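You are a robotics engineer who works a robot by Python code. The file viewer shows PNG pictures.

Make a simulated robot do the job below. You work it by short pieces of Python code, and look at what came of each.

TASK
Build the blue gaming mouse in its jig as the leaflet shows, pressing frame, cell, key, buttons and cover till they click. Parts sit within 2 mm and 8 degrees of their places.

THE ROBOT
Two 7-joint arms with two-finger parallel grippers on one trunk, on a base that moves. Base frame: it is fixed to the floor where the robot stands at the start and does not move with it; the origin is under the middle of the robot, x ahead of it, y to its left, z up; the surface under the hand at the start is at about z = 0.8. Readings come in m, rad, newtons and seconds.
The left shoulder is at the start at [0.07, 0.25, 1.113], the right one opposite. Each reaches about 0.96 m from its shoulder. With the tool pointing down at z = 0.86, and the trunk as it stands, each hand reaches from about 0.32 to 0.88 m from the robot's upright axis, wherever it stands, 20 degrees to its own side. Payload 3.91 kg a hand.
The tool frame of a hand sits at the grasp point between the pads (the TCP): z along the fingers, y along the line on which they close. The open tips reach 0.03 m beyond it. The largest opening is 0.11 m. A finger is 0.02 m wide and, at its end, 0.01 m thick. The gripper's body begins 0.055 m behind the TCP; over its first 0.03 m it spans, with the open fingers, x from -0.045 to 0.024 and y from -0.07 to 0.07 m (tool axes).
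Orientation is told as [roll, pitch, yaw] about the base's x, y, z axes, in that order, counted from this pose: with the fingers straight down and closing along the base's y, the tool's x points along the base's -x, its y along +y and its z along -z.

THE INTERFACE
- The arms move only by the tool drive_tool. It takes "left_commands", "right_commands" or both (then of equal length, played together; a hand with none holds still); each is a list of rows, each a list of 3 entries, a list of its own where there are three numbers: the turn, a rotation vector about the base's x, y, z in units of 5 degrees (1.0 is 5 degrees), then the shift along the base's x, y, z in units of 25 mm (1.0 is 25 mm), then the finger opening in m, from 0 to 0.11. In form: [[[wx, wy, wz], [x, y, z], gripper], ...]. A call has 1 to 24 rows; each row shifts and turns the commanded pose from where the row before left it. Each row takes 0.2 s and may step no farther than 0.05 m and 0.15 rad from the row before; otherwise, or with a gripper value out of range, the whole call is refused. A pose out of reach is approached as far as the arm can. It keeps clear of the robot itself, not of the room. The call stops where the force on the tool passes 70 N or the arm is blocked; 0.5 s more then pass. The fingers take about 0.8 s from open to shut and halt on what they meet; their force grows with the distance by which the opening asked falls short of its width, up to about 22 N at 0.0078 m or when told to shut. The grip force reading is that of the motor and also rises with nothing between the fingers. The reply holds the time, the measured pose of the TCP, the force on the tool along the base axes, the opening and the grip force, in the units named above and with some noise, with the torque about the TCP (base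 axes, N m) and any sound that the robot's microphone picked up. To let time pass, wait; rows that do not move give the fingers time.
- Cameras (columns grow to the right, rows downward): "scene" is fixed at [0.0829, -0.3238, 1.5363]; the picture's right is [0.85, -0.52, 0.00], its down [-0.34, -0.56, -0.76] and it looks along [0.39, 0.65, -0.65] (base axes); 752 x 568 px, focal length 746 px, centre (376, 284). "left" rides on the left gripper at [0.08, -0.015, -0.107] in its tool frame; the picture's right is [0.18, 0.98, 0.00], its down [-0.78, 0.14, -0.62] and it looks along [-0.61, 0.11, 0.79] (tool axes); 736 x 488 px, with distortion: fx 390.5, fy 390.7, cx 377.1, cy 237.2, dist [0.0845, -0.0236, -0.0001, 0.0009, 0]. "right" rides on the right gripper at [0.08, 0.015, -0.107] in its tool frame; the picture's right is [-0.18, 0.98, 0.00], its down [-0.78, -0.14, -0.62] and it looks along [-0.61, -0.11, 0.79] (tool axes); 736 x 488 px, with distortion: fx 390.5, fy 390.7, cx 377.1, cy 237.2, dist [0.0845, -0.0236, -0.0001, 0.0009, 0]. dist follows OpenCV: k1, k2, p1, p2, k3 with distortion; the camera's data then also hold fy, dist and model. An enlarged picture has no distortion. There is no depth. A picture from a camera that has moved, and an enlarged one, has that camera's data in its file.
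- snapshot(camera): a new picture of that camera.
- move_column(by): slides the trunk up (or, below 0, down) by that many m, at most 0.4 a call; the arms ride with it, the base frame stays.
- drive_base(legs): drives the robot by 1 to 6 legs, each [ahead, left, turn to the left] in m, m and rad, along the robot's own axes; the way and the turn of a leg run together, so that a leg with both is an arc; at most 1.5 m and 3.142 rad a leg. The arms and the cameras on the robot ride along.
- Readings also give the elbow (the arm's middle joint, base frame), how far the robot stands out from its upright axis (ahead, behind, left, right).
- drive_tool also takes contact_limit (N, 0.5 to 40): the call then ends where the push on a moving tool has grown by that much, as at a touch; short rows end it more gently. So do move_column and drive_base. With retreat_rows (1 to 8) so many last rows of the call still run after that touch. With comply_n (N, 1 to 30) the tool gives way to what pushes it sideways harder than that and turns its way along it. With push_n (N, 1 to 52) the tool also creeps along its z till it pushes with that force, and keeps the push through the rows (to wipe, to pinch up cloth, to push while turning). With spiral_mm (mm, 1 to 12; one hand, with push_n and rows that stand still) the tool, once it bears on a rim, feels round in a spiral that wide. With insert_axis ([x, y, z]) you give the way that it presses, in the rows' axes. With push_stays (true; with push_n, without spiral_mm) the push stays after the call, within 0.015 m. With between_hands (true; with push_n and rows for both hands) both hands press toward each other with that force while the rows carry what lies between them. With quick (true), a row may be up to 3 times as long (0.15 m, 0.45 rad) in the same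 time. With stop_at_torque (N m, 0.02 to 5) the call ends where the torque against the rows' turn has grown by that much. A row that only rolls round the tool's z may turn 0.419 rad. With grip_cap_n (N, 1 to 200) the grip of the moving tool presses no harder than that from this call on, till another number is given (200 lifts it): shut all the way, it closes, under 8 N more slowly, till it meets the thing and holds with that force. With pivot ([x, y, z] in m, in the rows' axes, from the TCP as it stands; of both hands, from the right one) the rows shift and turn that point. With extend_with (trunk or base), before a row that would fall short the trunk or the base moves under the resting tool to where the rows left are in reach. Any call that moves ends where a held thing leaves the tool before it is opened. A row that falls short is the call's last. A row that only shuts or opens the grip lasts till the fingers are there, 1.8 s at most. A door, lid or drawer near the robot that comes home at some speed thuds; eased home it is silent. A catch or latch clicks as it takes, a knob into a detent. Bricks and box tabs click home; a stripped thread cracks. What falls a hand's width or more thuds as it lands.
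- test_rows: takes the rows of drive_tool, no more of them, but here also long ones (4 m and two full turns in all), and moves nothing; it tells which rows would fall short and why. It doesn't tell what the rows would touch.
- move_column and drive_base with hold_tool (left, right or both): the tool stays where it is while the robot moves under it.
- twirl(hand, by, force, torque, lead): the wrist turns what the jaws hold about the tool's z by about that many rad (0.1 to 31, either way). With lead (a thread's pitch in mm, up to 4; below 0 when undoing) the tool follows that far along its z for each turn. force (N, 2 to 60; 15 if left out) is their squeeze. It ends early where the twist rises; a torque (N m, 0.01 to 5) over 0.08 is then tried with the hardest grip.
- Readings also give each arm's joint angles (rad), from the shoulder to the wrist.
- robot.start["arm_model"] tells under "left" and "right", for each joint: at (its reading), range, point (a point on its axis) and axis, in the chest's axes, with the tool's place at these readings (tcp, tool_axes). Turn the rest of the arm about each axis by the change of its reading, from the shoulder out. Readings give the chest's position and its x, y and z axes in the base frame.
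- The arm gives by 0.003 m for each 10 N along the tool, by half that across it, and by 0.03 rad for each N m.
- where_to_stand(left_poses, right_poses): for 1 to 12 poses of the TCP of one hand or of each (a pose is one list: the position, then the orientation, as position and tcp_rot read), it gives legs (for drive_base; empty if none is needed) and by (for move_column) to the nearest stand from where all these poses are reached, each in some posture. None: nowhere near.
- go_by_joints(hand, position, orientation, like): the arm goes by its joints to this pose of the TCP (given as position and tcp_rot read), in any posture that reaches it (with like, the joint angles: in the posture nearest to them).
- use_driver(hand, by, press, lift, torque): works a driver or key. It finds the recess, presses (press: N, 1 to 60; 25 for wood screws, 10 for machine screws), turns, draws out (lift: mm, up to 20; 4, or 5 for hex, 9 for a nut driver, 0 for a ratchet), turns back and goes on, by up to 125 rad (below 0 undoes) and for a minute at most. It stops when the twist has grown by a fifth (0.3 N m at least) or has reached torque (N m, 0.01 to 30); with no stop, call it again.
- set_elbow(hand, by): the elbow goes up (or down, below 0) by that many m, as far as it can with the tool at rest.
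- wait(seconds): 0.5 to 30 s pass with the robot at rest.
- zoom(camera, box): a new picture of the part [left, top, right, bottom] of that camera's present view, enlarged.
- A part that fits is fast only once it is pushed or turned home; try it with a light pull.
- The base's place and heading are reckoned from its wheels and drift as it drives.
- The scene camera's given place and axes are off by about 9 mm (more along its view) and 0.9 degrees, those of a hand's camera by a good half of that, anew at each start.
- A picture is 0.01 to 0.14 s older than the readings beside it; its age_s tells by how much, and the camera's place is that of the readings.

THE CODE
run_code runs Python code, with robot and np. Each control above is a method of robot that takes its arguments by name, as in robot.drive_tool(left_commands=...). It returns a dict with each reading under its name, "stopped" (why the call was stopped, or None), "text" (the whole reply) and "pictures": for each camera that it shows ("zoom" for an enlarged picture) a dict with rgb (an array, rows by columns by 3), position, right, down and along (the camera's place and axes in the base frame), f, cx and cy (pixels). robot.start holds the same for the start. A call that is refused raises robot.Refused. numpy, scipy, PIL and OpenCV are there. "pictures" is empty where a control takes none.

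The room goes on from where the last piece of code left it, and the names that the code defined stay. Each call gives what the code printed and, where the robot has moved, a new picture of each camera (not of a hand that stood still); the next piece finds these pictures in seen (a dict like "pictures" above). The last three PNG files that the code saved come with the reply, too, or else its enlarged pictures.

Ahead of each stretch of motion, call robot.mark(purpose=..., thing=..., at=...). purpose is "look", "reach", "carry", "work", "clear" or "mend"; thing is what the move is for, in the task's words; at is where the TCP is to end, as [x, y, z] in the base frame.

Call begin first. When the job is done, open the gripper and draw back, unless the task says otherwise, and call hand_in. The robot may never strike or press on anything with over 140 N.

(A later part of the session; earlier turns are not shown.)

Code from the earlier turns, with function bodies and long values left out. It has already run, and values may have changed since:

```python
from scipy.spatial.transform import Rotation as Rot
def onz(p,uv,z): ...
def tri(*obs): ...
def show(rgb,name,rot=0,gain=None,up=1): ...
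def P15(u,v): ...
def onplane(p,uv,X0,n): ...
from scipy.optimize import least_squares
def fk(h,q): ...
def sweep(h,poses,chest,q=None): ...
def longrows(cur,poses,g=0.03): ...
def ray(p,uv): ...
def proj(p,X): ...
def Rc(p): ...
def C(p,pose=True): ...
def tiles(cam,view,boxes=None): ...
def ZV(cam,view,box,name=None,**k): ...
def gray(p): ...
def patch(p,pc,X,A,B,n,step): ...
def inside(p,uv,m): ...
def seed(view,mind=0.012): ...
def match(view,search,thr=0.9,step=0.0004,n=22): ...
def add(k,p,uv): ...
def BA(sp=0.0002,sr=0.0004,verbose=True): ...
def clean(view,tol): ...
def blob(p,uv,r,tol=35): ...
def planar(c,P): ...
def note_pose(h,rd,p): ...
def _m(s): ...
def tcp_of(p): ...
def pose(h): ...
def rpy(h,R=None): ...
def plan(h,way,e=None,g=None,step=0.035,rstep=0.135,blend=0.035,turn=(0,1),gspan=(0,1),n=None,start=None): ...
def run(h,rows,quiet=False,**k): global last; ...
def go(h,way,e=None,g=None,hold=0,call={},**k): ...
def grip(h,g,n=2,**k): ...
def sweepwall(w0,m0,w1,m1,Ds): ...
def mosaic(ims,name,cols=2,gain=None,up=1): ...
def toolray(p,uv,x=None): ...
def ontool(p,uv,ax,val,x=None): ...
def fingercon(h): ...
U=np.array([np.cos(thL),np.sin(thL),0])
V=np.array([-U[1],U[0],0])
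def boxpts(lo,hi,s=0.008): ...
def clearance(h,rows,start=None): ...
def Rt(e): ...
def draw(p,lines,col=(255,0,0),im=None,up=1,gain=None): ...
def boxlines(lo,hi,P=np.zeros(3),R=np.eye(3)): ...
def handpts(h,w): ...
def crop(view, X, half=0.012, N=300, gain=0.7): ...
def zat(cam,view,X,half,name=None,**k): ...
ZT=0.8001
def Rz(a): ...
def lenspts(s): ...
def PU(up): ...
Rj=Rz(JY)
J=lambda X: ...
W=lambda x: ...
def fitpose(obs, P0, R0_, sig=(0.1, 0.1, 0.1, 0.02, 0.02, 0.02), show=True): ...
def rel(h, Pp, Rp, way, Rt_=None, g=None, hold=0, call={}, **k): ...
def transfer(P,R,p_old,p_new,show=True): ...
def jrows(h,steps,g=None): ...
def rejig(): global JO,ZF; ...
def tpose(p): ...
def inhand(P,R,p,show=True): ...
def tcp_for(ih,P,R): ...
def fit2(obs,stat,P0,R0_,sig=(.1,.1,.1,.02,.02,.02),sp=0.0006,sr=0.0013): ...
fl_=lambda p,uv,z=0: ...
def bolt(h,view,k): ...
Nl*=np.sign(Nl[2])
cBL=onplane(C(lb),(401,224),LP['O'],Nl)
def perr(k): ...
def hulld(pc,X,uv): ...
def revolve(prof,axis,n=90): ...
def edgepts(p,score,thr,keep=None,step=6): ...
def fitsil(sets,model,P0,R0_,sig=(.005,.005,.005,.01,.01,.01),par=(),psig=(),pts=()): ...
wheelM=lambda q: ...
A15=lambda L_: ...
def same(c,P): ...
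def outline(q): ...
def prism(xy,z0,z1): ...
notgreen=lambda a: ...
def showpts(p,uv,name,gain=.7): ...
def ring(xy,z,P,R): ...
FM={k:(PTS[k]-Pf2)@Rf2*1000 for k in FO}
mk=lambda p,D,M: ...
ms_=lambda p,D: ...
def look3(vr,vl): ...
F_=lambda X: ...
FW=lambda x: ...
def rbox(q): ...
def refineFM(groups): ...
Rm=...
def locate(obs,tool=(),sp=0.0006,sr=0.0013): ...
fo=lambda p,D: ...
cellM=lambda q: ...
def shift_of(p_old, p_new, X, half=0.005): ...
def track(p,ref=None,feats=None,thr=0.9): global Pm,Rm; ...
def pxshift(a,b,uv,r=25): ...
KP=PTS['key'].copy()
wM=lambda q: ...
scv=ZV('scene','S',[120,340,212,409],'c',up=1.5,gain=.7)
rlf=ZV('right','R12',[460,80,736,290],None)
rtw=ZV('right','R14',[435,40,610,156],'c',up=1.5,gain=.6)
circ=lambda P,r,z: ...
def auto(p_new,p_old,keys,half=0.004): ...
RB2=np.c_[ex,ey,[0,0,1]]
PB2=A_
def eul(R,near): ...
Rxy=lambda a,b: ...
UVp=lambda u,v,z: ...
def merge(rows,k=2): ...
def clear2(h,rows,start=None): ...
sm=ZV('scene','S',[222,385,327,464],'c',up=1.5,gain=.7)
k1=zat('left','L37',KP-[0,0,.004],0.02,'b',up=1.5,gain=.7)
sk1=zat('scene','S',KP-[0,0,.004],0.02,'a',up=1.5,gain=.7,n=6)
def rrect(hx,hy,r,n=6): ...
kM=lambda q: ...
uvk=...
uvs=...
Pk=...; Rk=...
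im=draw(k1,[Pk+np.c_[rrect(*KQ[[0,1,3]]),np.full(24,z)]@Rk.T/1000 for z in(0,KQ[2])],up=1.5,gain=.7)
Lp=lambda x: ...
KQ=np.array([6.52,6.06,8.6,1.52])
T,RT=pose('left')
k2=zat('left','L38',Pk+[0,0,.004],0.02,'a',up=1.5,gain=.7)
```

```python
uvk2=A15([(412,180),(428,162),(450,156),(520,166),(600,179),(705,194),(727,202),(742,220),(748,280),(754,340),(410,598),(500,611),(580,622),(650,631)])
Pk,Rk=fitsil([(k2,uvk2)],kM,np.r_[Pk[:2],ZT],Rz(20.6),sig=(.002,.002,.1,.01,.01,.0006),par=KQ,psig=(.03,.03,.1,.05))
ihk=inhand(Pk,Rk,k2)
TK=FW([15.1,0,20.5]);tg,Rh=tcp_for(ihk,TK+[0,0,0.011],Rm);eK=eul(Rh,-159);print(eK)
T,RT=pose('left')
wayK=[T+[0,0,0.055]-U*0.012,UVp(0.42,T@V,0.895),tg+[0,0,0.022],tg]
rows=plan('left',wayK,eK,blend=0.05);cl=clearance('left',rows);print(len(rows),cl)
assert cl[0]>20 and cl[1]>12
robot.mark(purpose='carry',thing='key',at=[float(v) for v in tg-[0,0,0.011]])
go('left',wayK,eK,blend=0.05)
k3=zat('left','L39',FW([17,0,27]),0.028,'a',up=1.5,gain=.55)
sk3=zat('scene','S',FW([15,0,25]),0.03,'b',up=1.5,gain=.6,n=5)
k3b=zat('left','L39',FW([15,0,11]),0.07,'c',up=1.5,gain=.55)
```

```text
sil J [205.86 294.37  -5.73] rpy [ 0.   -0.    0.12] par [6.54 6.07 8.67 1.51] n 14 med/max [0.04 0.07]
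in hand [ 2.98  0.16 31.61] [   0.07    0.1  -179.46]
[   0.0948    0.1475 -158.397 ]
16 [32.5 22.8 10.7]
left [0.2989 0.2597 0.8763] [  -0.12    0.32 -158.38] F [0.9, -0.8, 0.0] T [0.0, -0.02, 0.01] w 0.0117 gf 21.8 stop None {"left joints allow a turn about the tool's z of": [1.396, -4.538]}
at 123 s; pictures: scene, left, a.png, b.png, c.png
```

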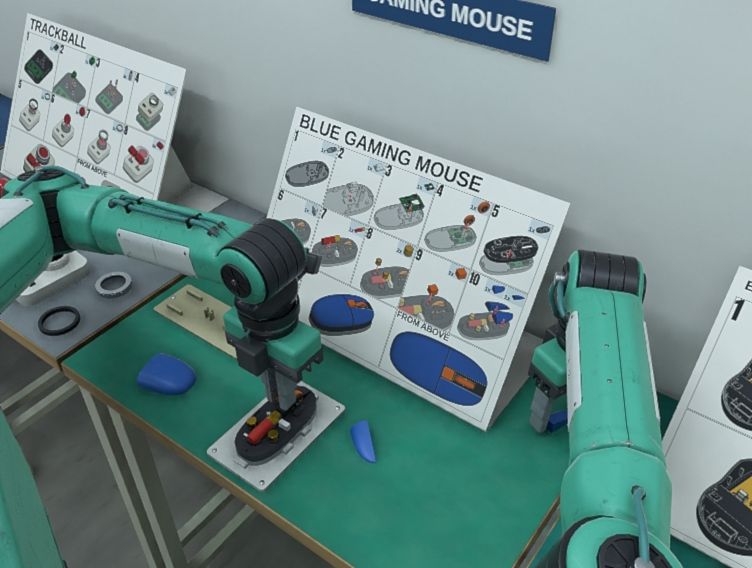

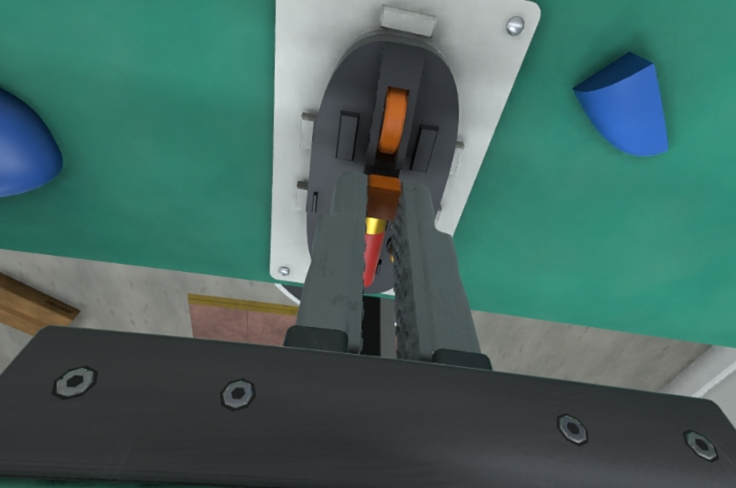

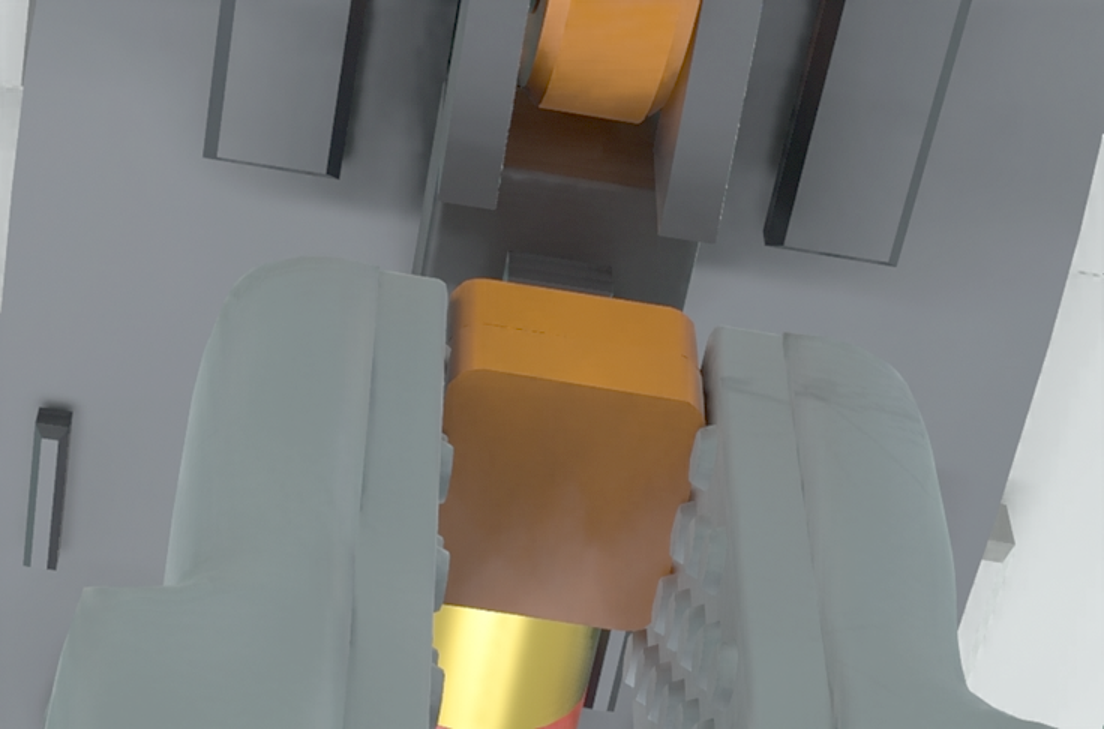

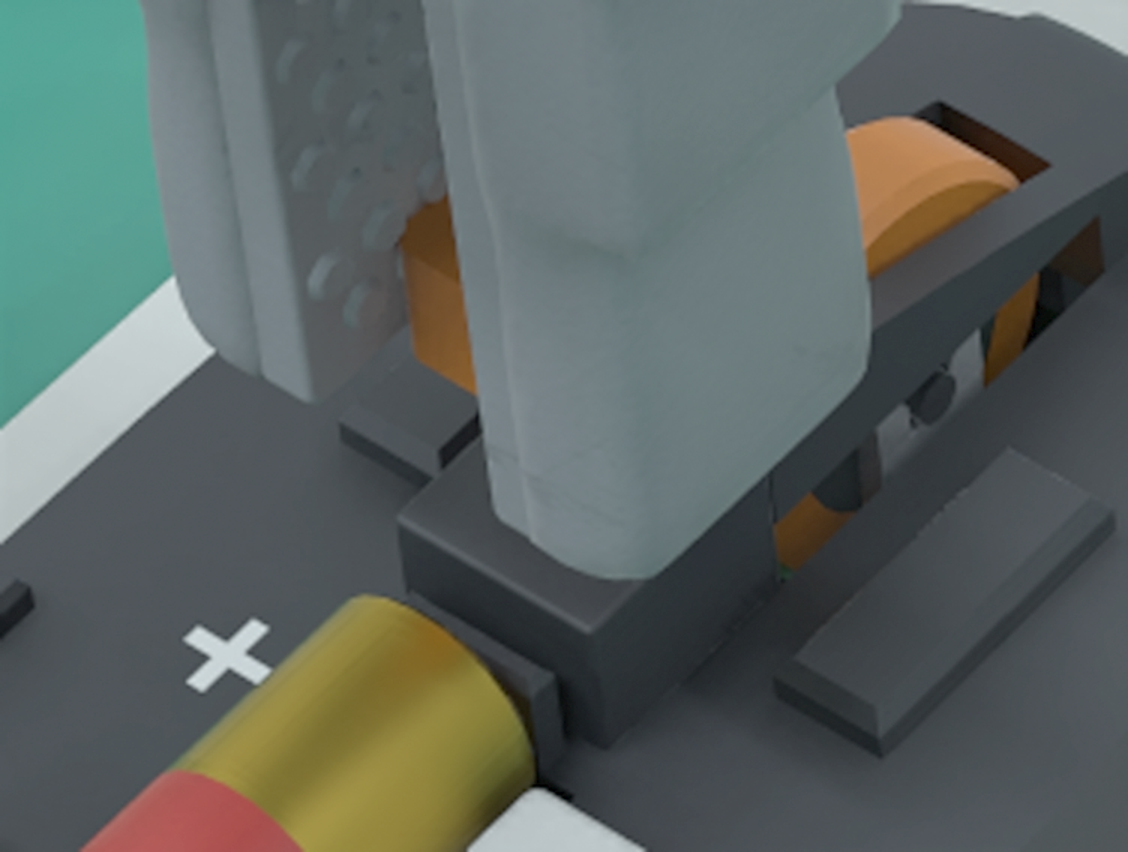

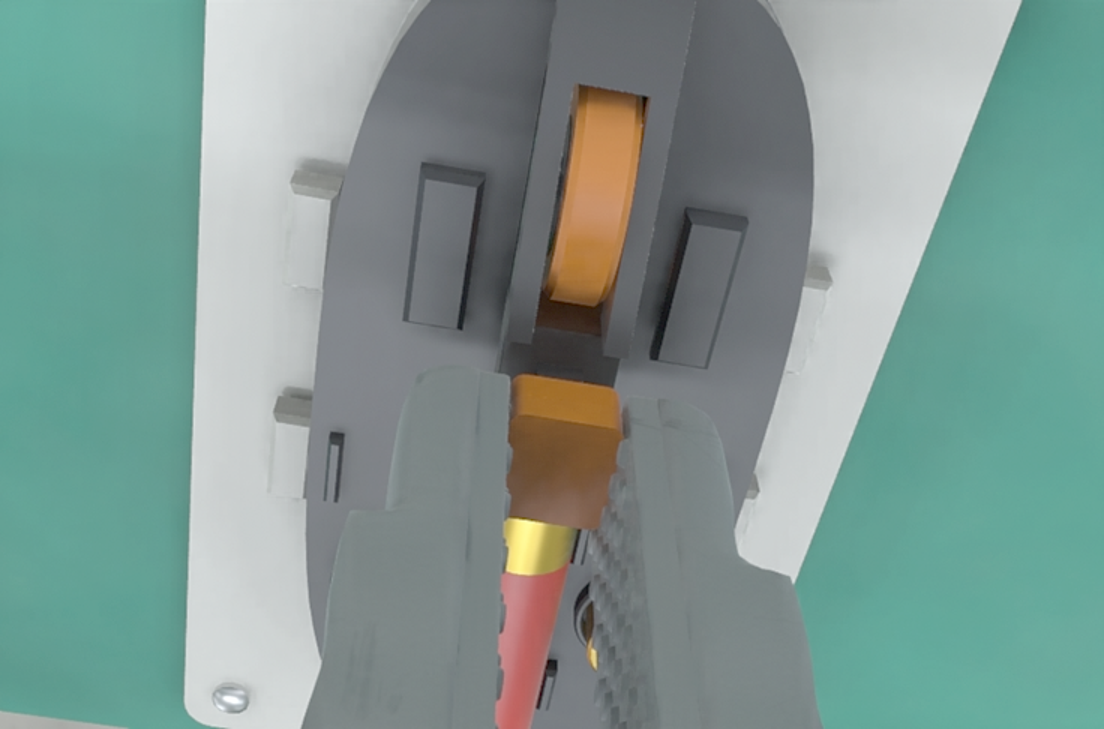

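```python
FM.update(padRr=np.array([16.1,-19.1,11.2]),railL=np.array([22.35,7.07,25.2]),railR=np.array([22.35,-7.07,25.2]))
lb1=ZV('left','L39',[530,40,720,166],None)
locate(fo(k3b,{'padL':(421,162),'padR':(748,216),'wwL':(579,84),'wwR':(651,97)})+fo(k3,{'padLr':(203,156),'padRr':(896,265),'railL':(439,201),'railR':(716,243)})+ms_(k3b,{'boltRL':(231,698)}),tool=[(sk3,P15(313,404),(-9.7,-6.45,30))])
P2,R2=transfer(Pk,Rk,k2,k3);print(F_(P2))
uvk3=A15([(452,293),(463,283),(478,279),(540,287),(610,297),(668,306),(684,312),(695,326),(700,370),(704,412),(445,605),(520,615),(580,624),(632,630)])
uvs3=A15([(403,262),(409,310),(415,355),(445,377),(474,394),(420,212)])
P3,R3=fitsil([(k3,uvk3),(sk3,uvs3[:5])],kM,P2,R2,sig=(.003,.003,.01,.002,.002,.002),par=KQ,psig=(.03,.03,.1,.05))
fe=lambda R:np.round(Rot.from_matrix(Rm.T@R).as_euler('xyz',degrees=True),2)
print(F_(P3),fe(R3));inhand(P3,R3,k3)
print('peg front',[F_(onz(C(k3),P15(*x),FW([0,0,20.5])[2])) for x in[(508,252),(613,267)]])
```

```text
L39 [-1.35 -0.73  0.1  -0.09  1.34  0.87] res [0.27 0.41 0.3  0.12 0.53 0.47 0.05 0.14 0.12 0.97]
carried J [-1.77 -0.32 38.06] rpy [ 0.21 -0.14  1.01]
[15.37 -0.02 31.65]
sil J [-1.14 -0.12 39.1 ] rpy [ 0.21 -0.14  1.02] par [6.52 6.06 8.58 1.52] n 19 med/max [0.03 0.08]
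[16.01  0.17 32.69] [ 0.24 -0.09 -0.  ]
in hand [ 3.64 -0.03 30.58] [   0.08    0.1  -179.45]
peg front [array([17.61,  2.82, 20.49]), array([17.69, -2.71, 20.48])]
at 123 s; pictures: 1113_zoom.png, 1114_zoom.png, 1115_zoom.png
```

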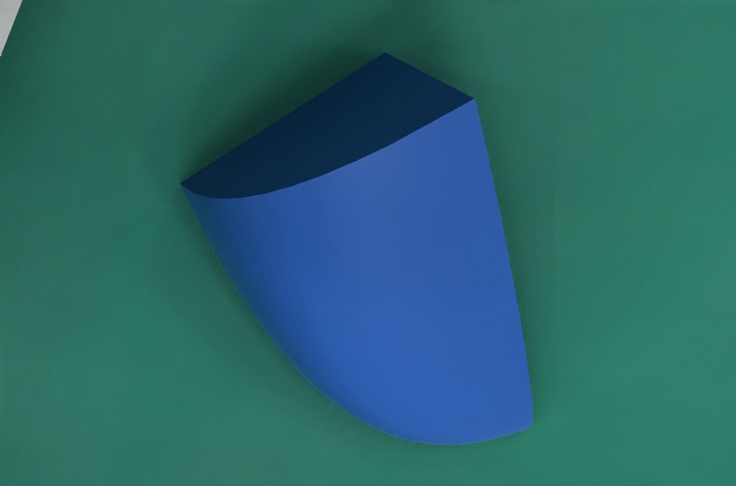

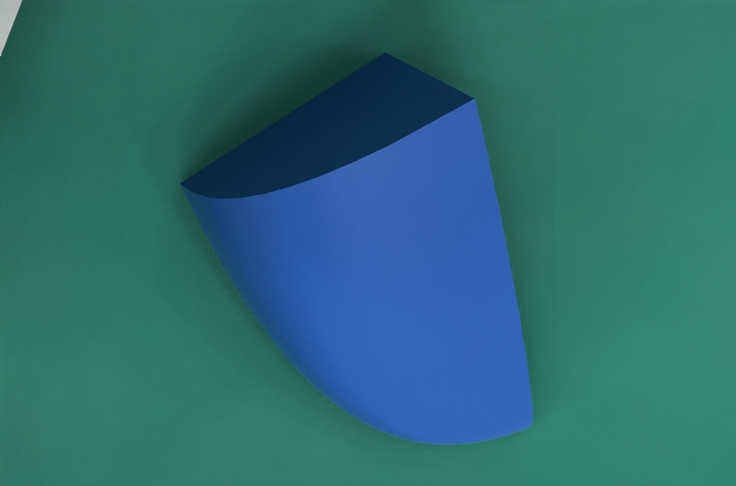

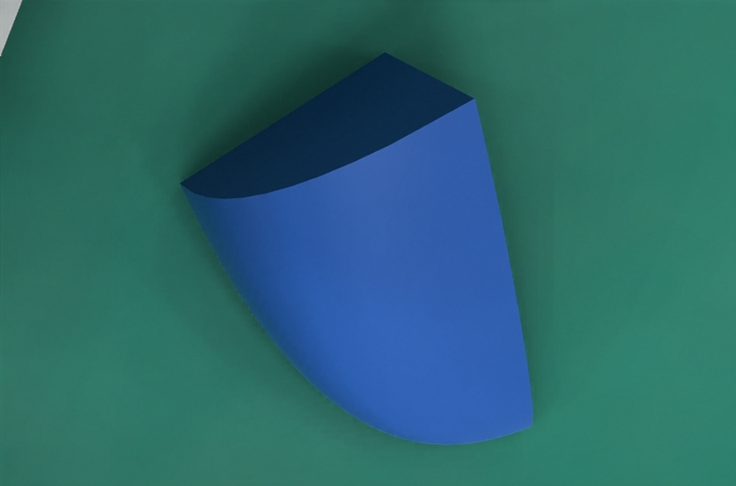

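```python
run('left',jrows('left',[(-0.65,-0.1,-3.2),(-0.15,0,-3)]))
k4=zat('left','L40',FW([22,0,24]),0.028,'a',up=1.5,gain=.5)
sk4=zat('scene','S',FW([15,0,25]),0.03,'b',up=1.5,gain=.6,n=5)
```

```text
left [0.2977 0.2584 0.8705] [  -0.19    0.12 -158.4 ] F [0.3, -1.5, -0.1] T [0.0, 0.02, 0.0] w 0.0117 gf 22.1 stop None {"left joints allow a turn about the tool's z of": [1.396, -4.538]}
at 124 s; pictures: scene, left, a.png, b.png
```

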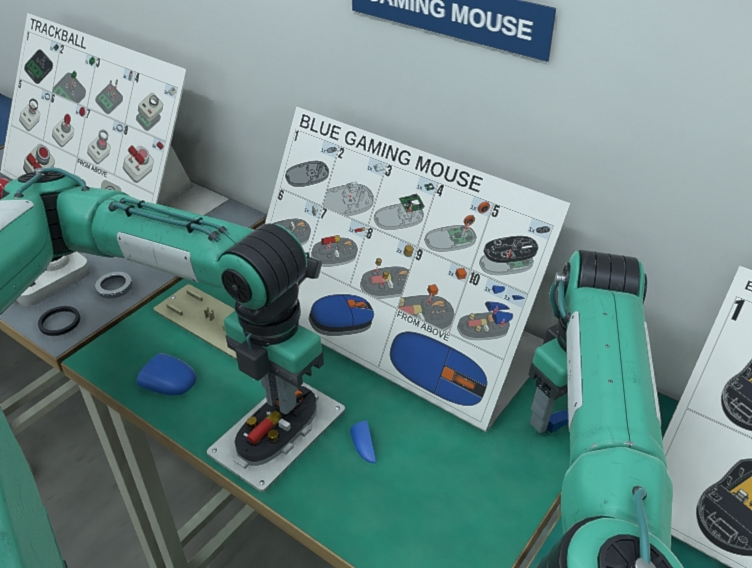

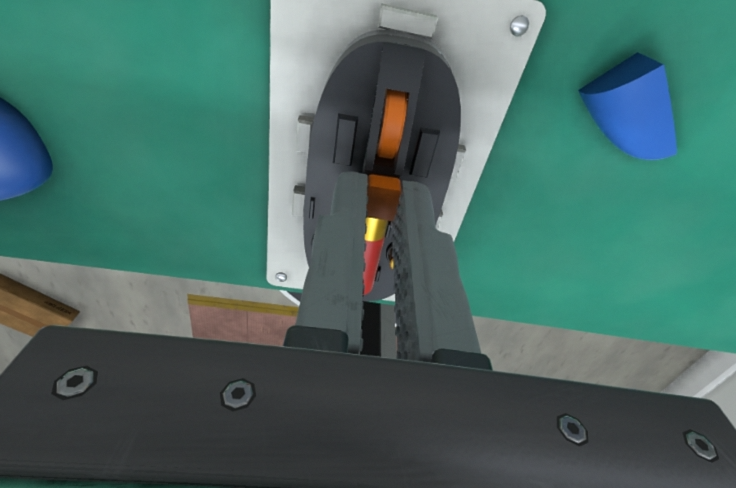

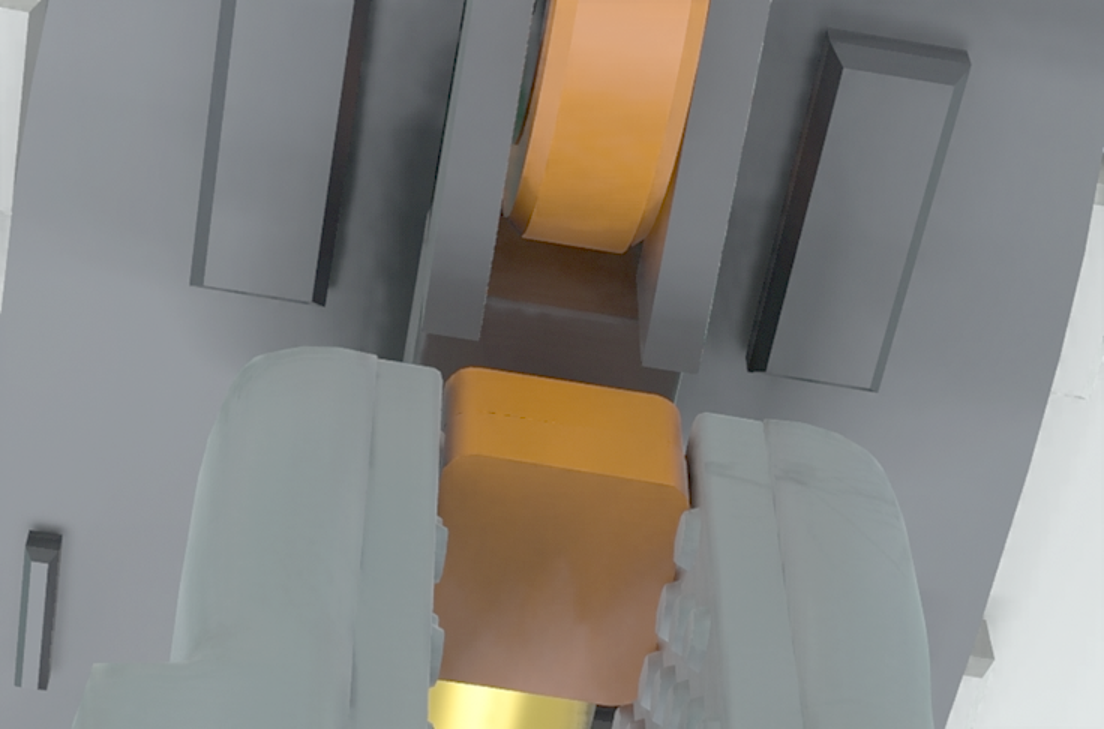

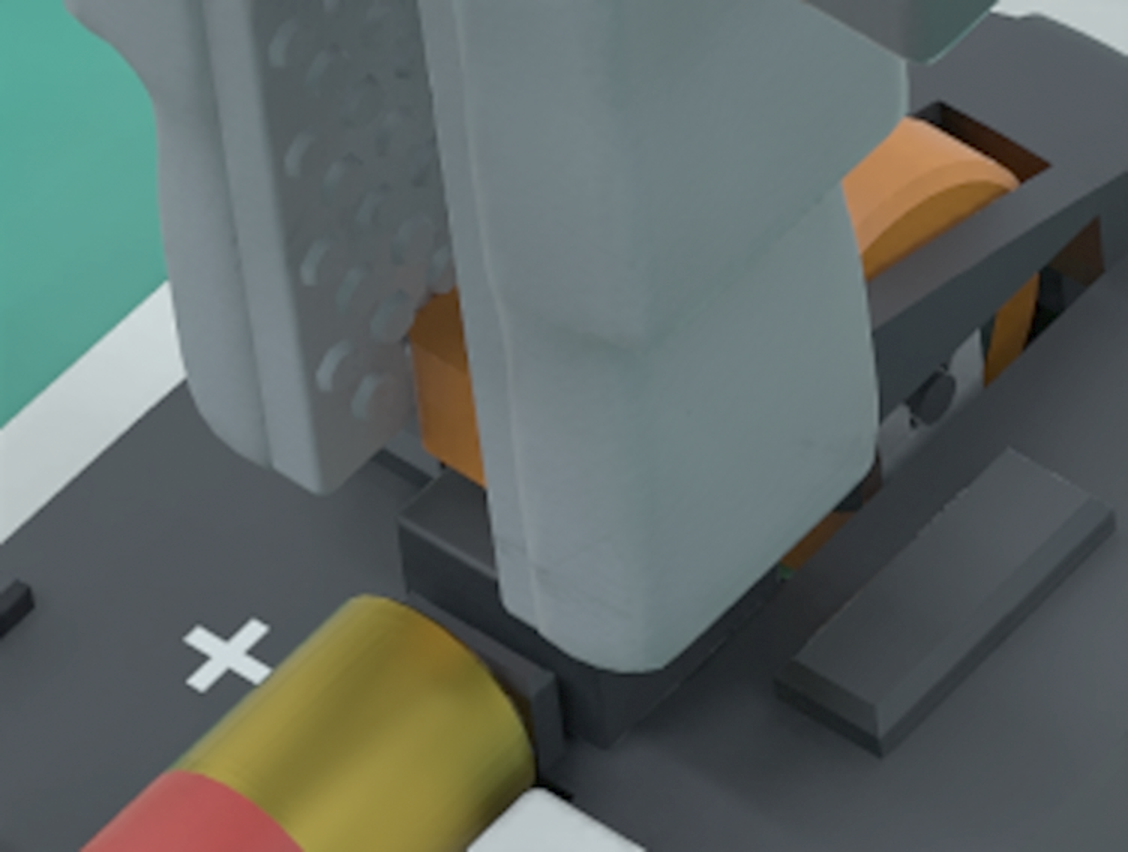

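```python
locate(fo(k4,{'padLr':(190,285),'padRr':(878,392),'padR':(969,51),'railL':(426,333),'railR':(704,374)}),tool=[(sk4,P15(323,495),(-9.7,-6.45,29.5))])
P2,R2=transfer(P3,R3,k3,k4);print(F_(P2))
uv=A15([(446,382),(457,371),(472,367),(530,375),(600,385),(652,393),(668,399),(679,412),(688,498),(440,681),(520,692),(580,700),(620,706)])
P4,R4=fitsil([(k4,uv),(sk4,A15([(413,354),(419,402),(425,447),(455,469),(484,486)]))],kM,P2,R2,sig=(.003,.003,.01,.002,.002,.002),par=KQ,psig=(.03,.03,.1,.05));x=F_(P4);print(x,fe(R4))
du,dv=15.08-x[0],-x[1]
if max(abs(du),abs(dv))<0.7 and x[2]>25.3:
    run('left',jrows('left',[(du,dv,-(x[2]-25.3))]+[(0,0,-1)]*5),contact_limit=2.5)
    k5=zat('left','L41',FW([22,0,24]),0.028,'a',up=1.5,gain=.5)
    sk5=zat('scene','S',FW([15,0,25]),0.03,'b',up=1.5,gain=.6,n=5)
```

```text
L40 [ 0.55 -0.23  2.09 -0.3   0.71  0.65] res [0.44 0.39 0.48 0.18 0.24 0.66]
carried J [-1.92 -0.63 32.91] rpy [ 0.21 -0.06  0.93]
[15.21 -0.32 26.5 ]
sil J [-1.89 -0.63 32.93] rpy [ 0.21 -0.06  0.97] par [6.52 6.06 8.61 1.52] n 18 med/max [0.02 0.05]
[15.25 -0.33 26.52] [ 0.24 -0.01 -0.05]
left [0.2974 0.2581 0.8641] [  -0.22    0.07 -158.41] F [0.0, 0.9, -0.9] T [0.05, 0.01, -0.05] w 0.0117 gf 22.0 stop stopped in row 6 (left hand): the force on the tool changed by as much as was asked; the commanded pose now lies on the row's line, as far along as the tool got {"left joints allow a turn about the tool's z of": [1.396, -4.538], 'heard': 'snap', 'stopped in row 6 (left hand)': "the force on the tool changed by as much as was asked; the commanded pose now lies on the row's line, as far along as the tool got"}
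at 126 s; pictures: scene, left, a.png, b.png
```

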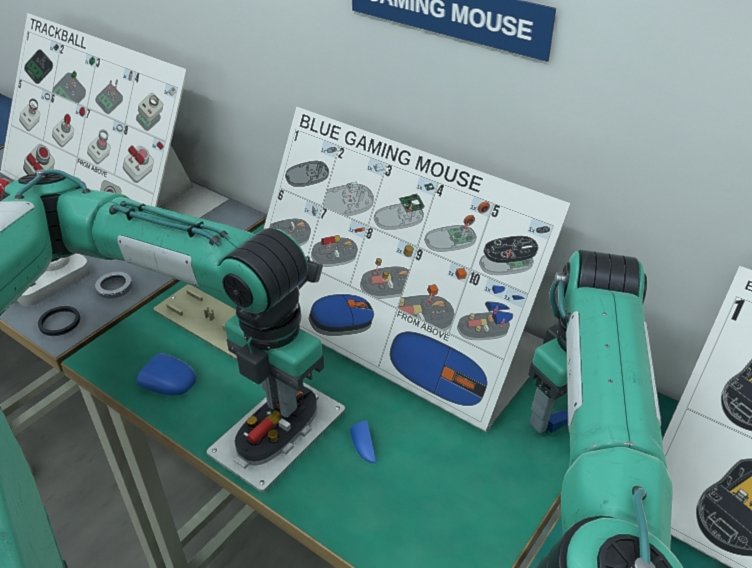

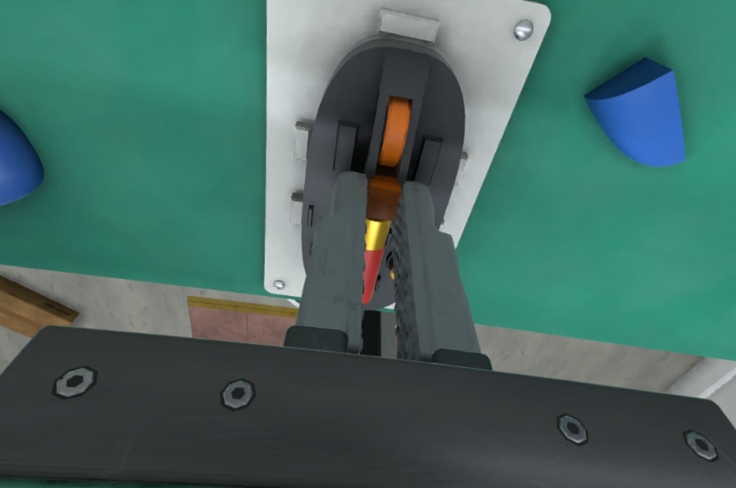

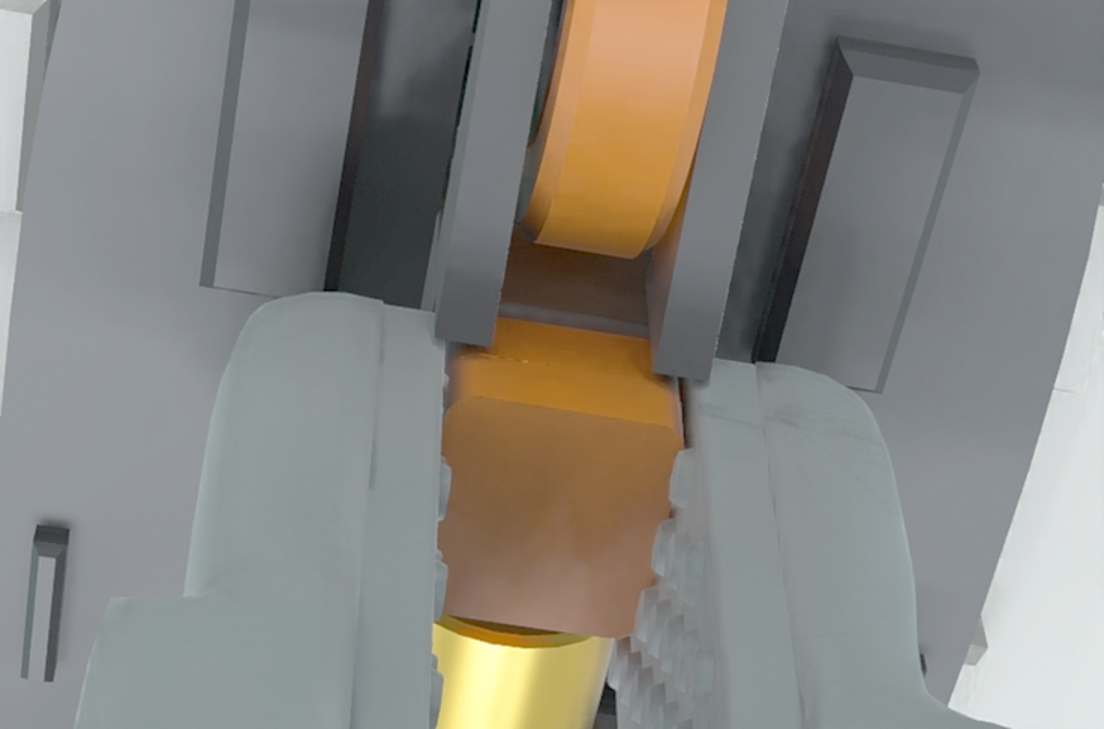

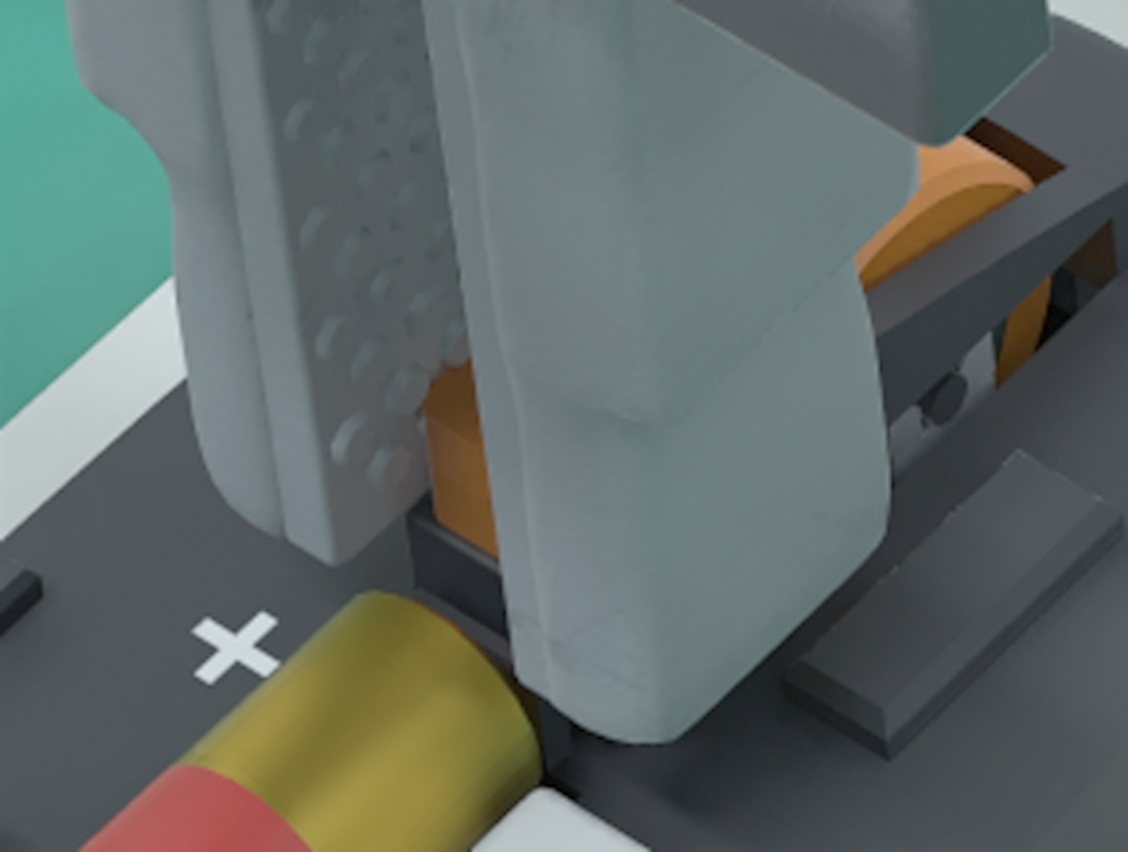

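```python
T,RT=pose('left')
robot.mark(purpose='work',thing='key',at=[float(v) for v in T])
run('left',jrows('left',[(0,0,1.1),(0,0,0),(0,0,0)]))
k6=ZV('left','L42',[300,100,460,206],'a',up=1.5,gain=.5)
sk6=zat('scene','S',FW([15,0,25]),0.03,'b',up=1.5,gain=.6,n=5)
for nm,x in [('plus',(235,647)),('pad',(885,745)),('finger',(335,560)),('key',(440,520)),('wheel',(1030,190))]: print(nm,pxshift(sk5,sk6,P15(*x),18))
```

```text
left [0.2968 0.2597 0.8656] [  -0.13    0.24 -158.45] F [-0.6, 0.0, -1.7] T [0.03, -0.02, 0.01] w 0.0117 gf 21.7 stop None {'left_mean force': [0.23, -0.33, -1.07], 'right_mean force': [0.02, -0.49, 0.53], "left joints allow a turn about the tool's z of": [1.396, -4.538]}
plus [-5.4 -7.6]
pad [-4.4 -9.4]
finger [-5.6 -8.6]
key [-5.2 -8.4]
wheel [-6.  -9.6]
at 126 s; pictures: scene, a.png, b.png
```

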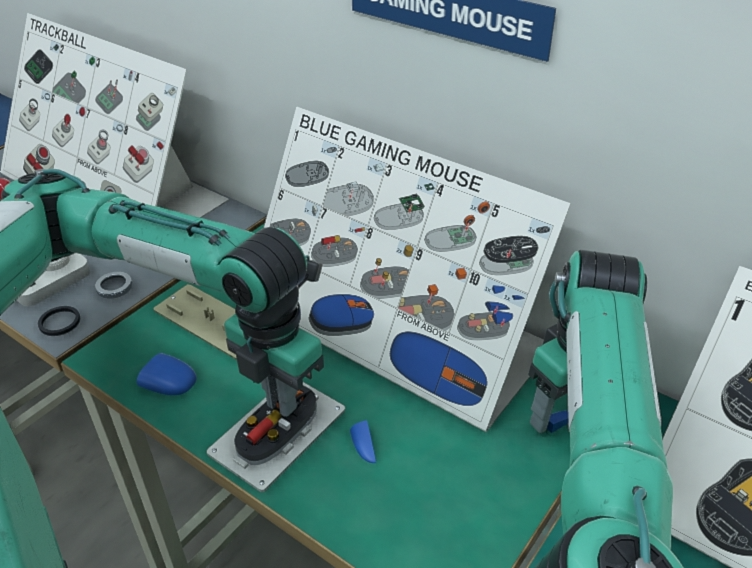

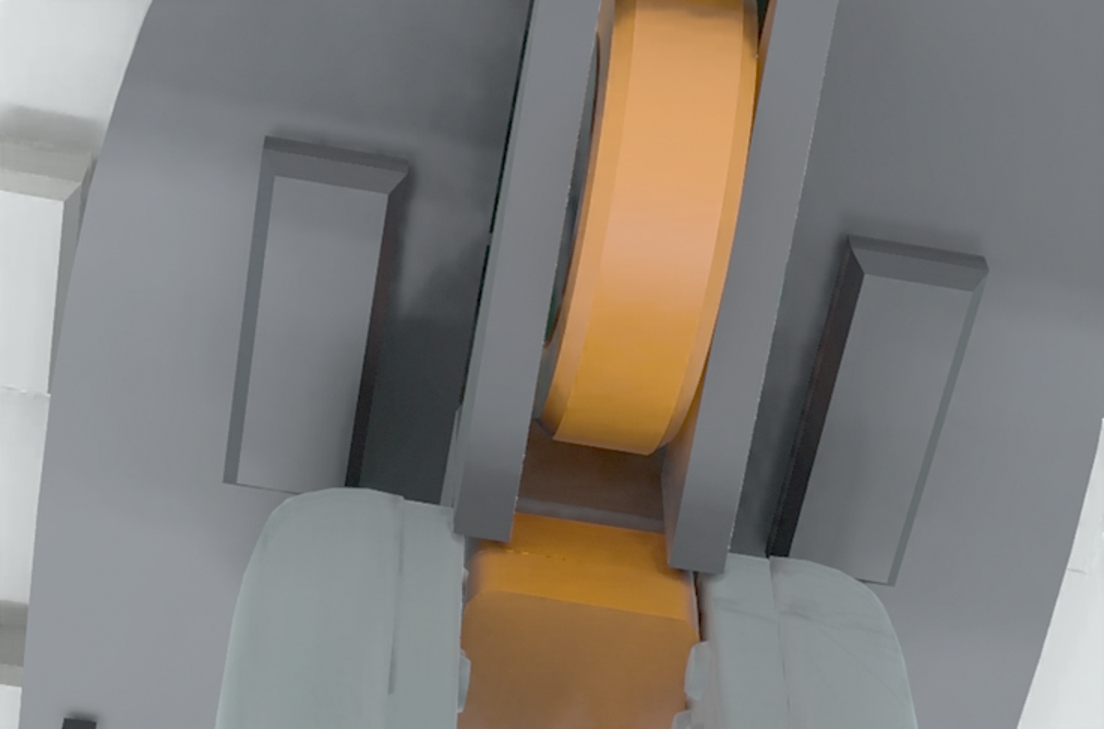

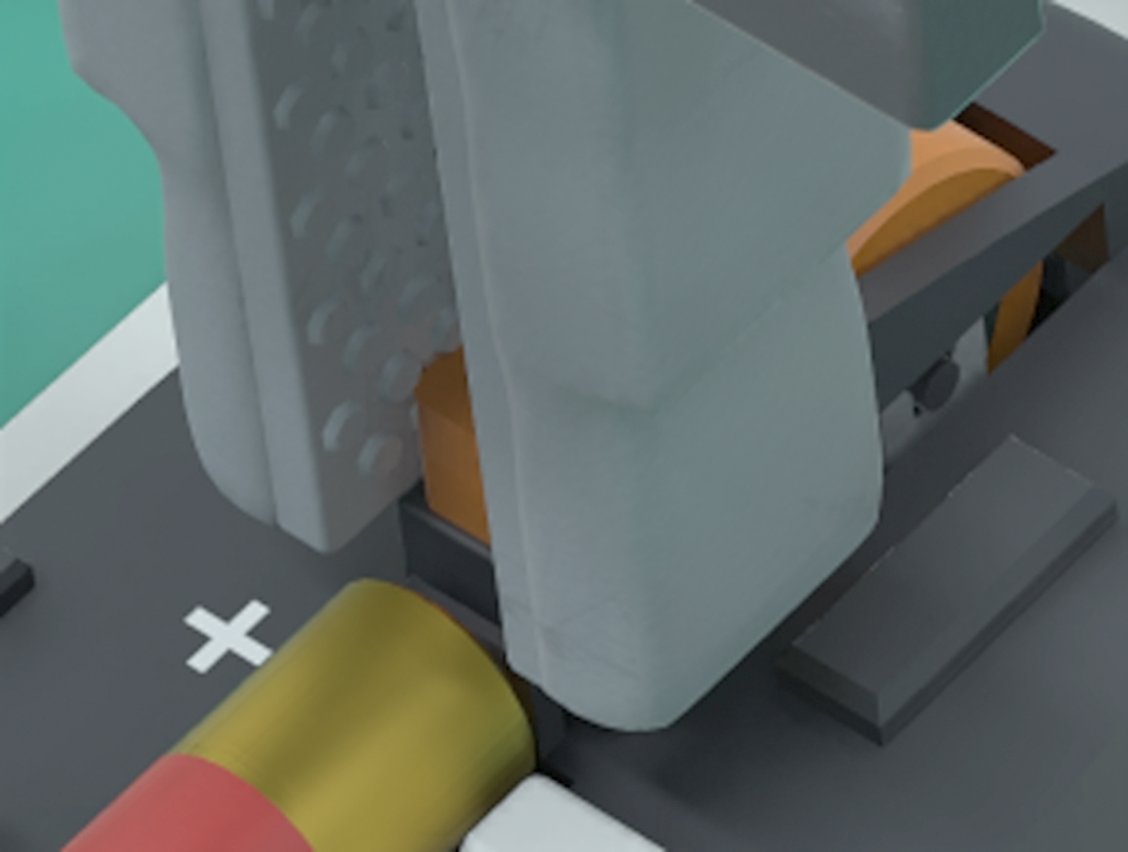

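```python
run('left',jrows('left',[(0,0,-0.8),(0,0,-0.6)]),contact_limit=3)
T,RT=pose('left')
robot.mark(purpose='clear',thing='key',at=[float(v) for v in T+[0,0,.035]])
grip('left',0.019,1)
pts=np.array([onz(C(scv),P15(*x),ZT) for x in [(214,557),(300,593),(400,630),(500,660),(600,678),(680,680),(760,665),(830,630),(890,570),(930,510),(941,470)]])
def sed(xy,a=61.8,b=29.3,n=2.73):
    x,y=np.abs(xy[:,0]),np.abs(xy[:,1]);f=((x/a)**n+(y/b)**n)**(1/n);g=f**(1-n)*np.hypot((x/a)**(n-1)/a,(y/b)**(n-1)/b);return (f-1)/g
def f(x):
    X=(pts-[x[0],x[1],ZT])@Rz(x[2])*1000;return sed(X)
s=least_squares(f,[.2,.42,111],x_scale=[1e-3,1e-3,1]);print(s.x,np.round(s.fun,2))
PC=np.r_[s.x[:2],ZT];RC=Rz(s.x[2]);print('corner',(pts[0]-PC)@RC*1000,J(PC))
k6=ZV('left','L43',[300,130,460,236],'a',up=1.5,gain=.5)
```

```text
left [0.2959 0.2581 0.8653] [  -0.19    0.33 -158.42] F [1.2, 2.0, -1.0] T [0.07, -0.05, 0.0] w 0.0117 gf 21.8 stop None {"left joints allow a turn about the tool's z of": [1.396, -4.538]}
left [0.2963 0.2581 0.8653] [  -0.16    0.27 -158.43] F [0.2, 0.4, 0.7] T [-0.01, 0.02, -0.02] w 0.0195 gf 0.0 stop None {'left_mean force': [0.61, 0.16, -0.23], 'right_mean force': [-0.17, -0.07, -0.07], "left joints allow a turn about the tool's z of": [1.396, -4.538]}
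[  0.1891   0.4373 121.7223] [-0.04  0.03 -0.03  0.04  0.12  0.12 -0.02 -0.03 -0.23 -0.17  0.42]
corner [ 6.9831 29.2304 -0.    ] [-41.5358 205.078   -6.7977]
at 128 s; pictures: scene, left, a.png
```

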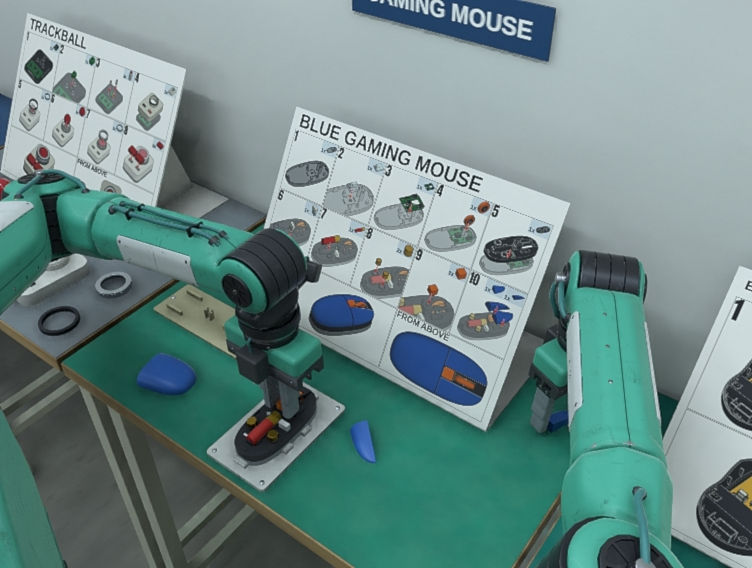

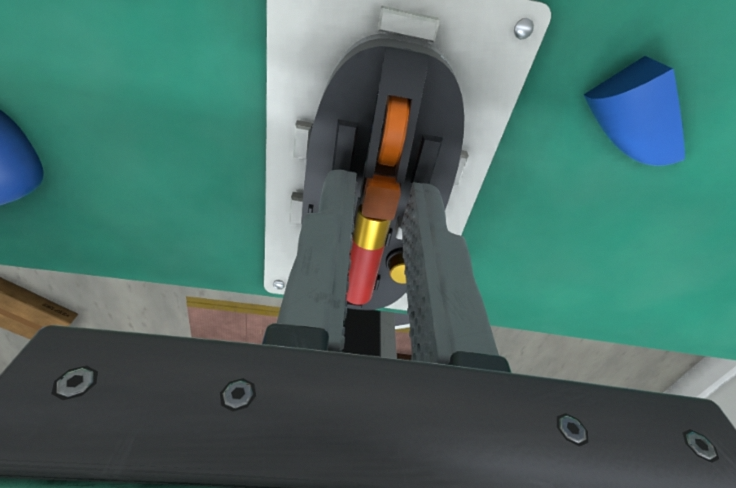

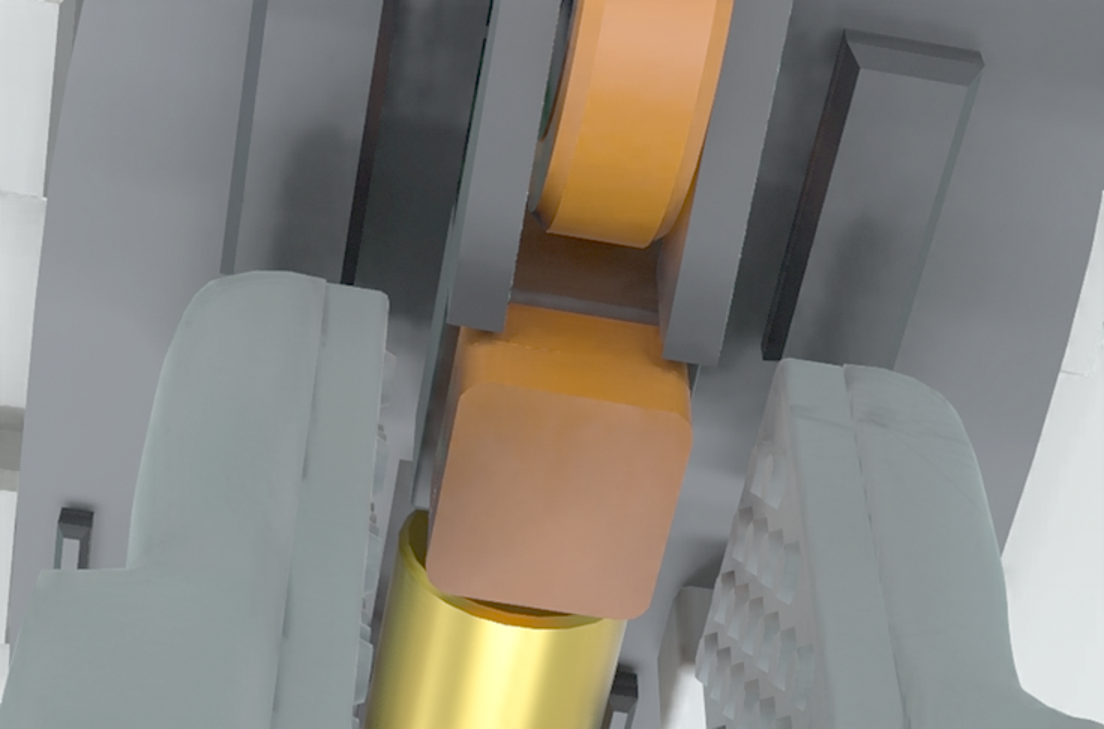

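```python
tgC=PC+RC@[-0.012,0,0.040];T,RT=pose('left')
wayC=[T+[0,0,0.04]-U*0.002,tgC+[0,0,0.055],tgC];kwC=dict(turn=(0.12,0.82),gspan=(0.2,0.65),blend=0.025)
rows=plan('left',wayC,-58.3,0.076,**kwC);print(len(rows),clearance('left',rows))
t=robot.test_rows(left_commands=rows+[[[0,0,0],[0,0,-0.4],0.076]])['text'];print(t)
if 'every row' in t:
    robot.mark(purpose='reach',thing='cover',at=[float(v) for v in tgC-[0,0,0.009]])
    go('left',wayC,-58.3,0.076,**kwC)
    sm=ZV('scene','S',[222,385,327,464],'c',up=1.5,gain=.7);track(sm)
    cv1=zat('left','L44',PC+RC@[-.02,0,.008],0.06,'a',up=1.5,gain=.7)
    rb3=zat('right','R19',PB2+RB2@[.0266,.008,.008],0.045,'b',up=1.5,gain=.7)
```

```text
17 [102.4 231.   12.1]
every row is in reach
left [0.1954 0.427  0.8398] [ -0.12  -0.26 -58.59] F [-0.3, -0.3, 0.2] T [-0.01, 0.01, 0.01] w 0.0767 gf 0.0 stop None {"left joints allow a turn about the tool's z of": [2.618, -3.142]}
mouse [-17.46  -0.71   6.4 ] 0.68 n 7 res 0.49
at 131 s; pictures: scene, left, c.png, a.png, b.png
```

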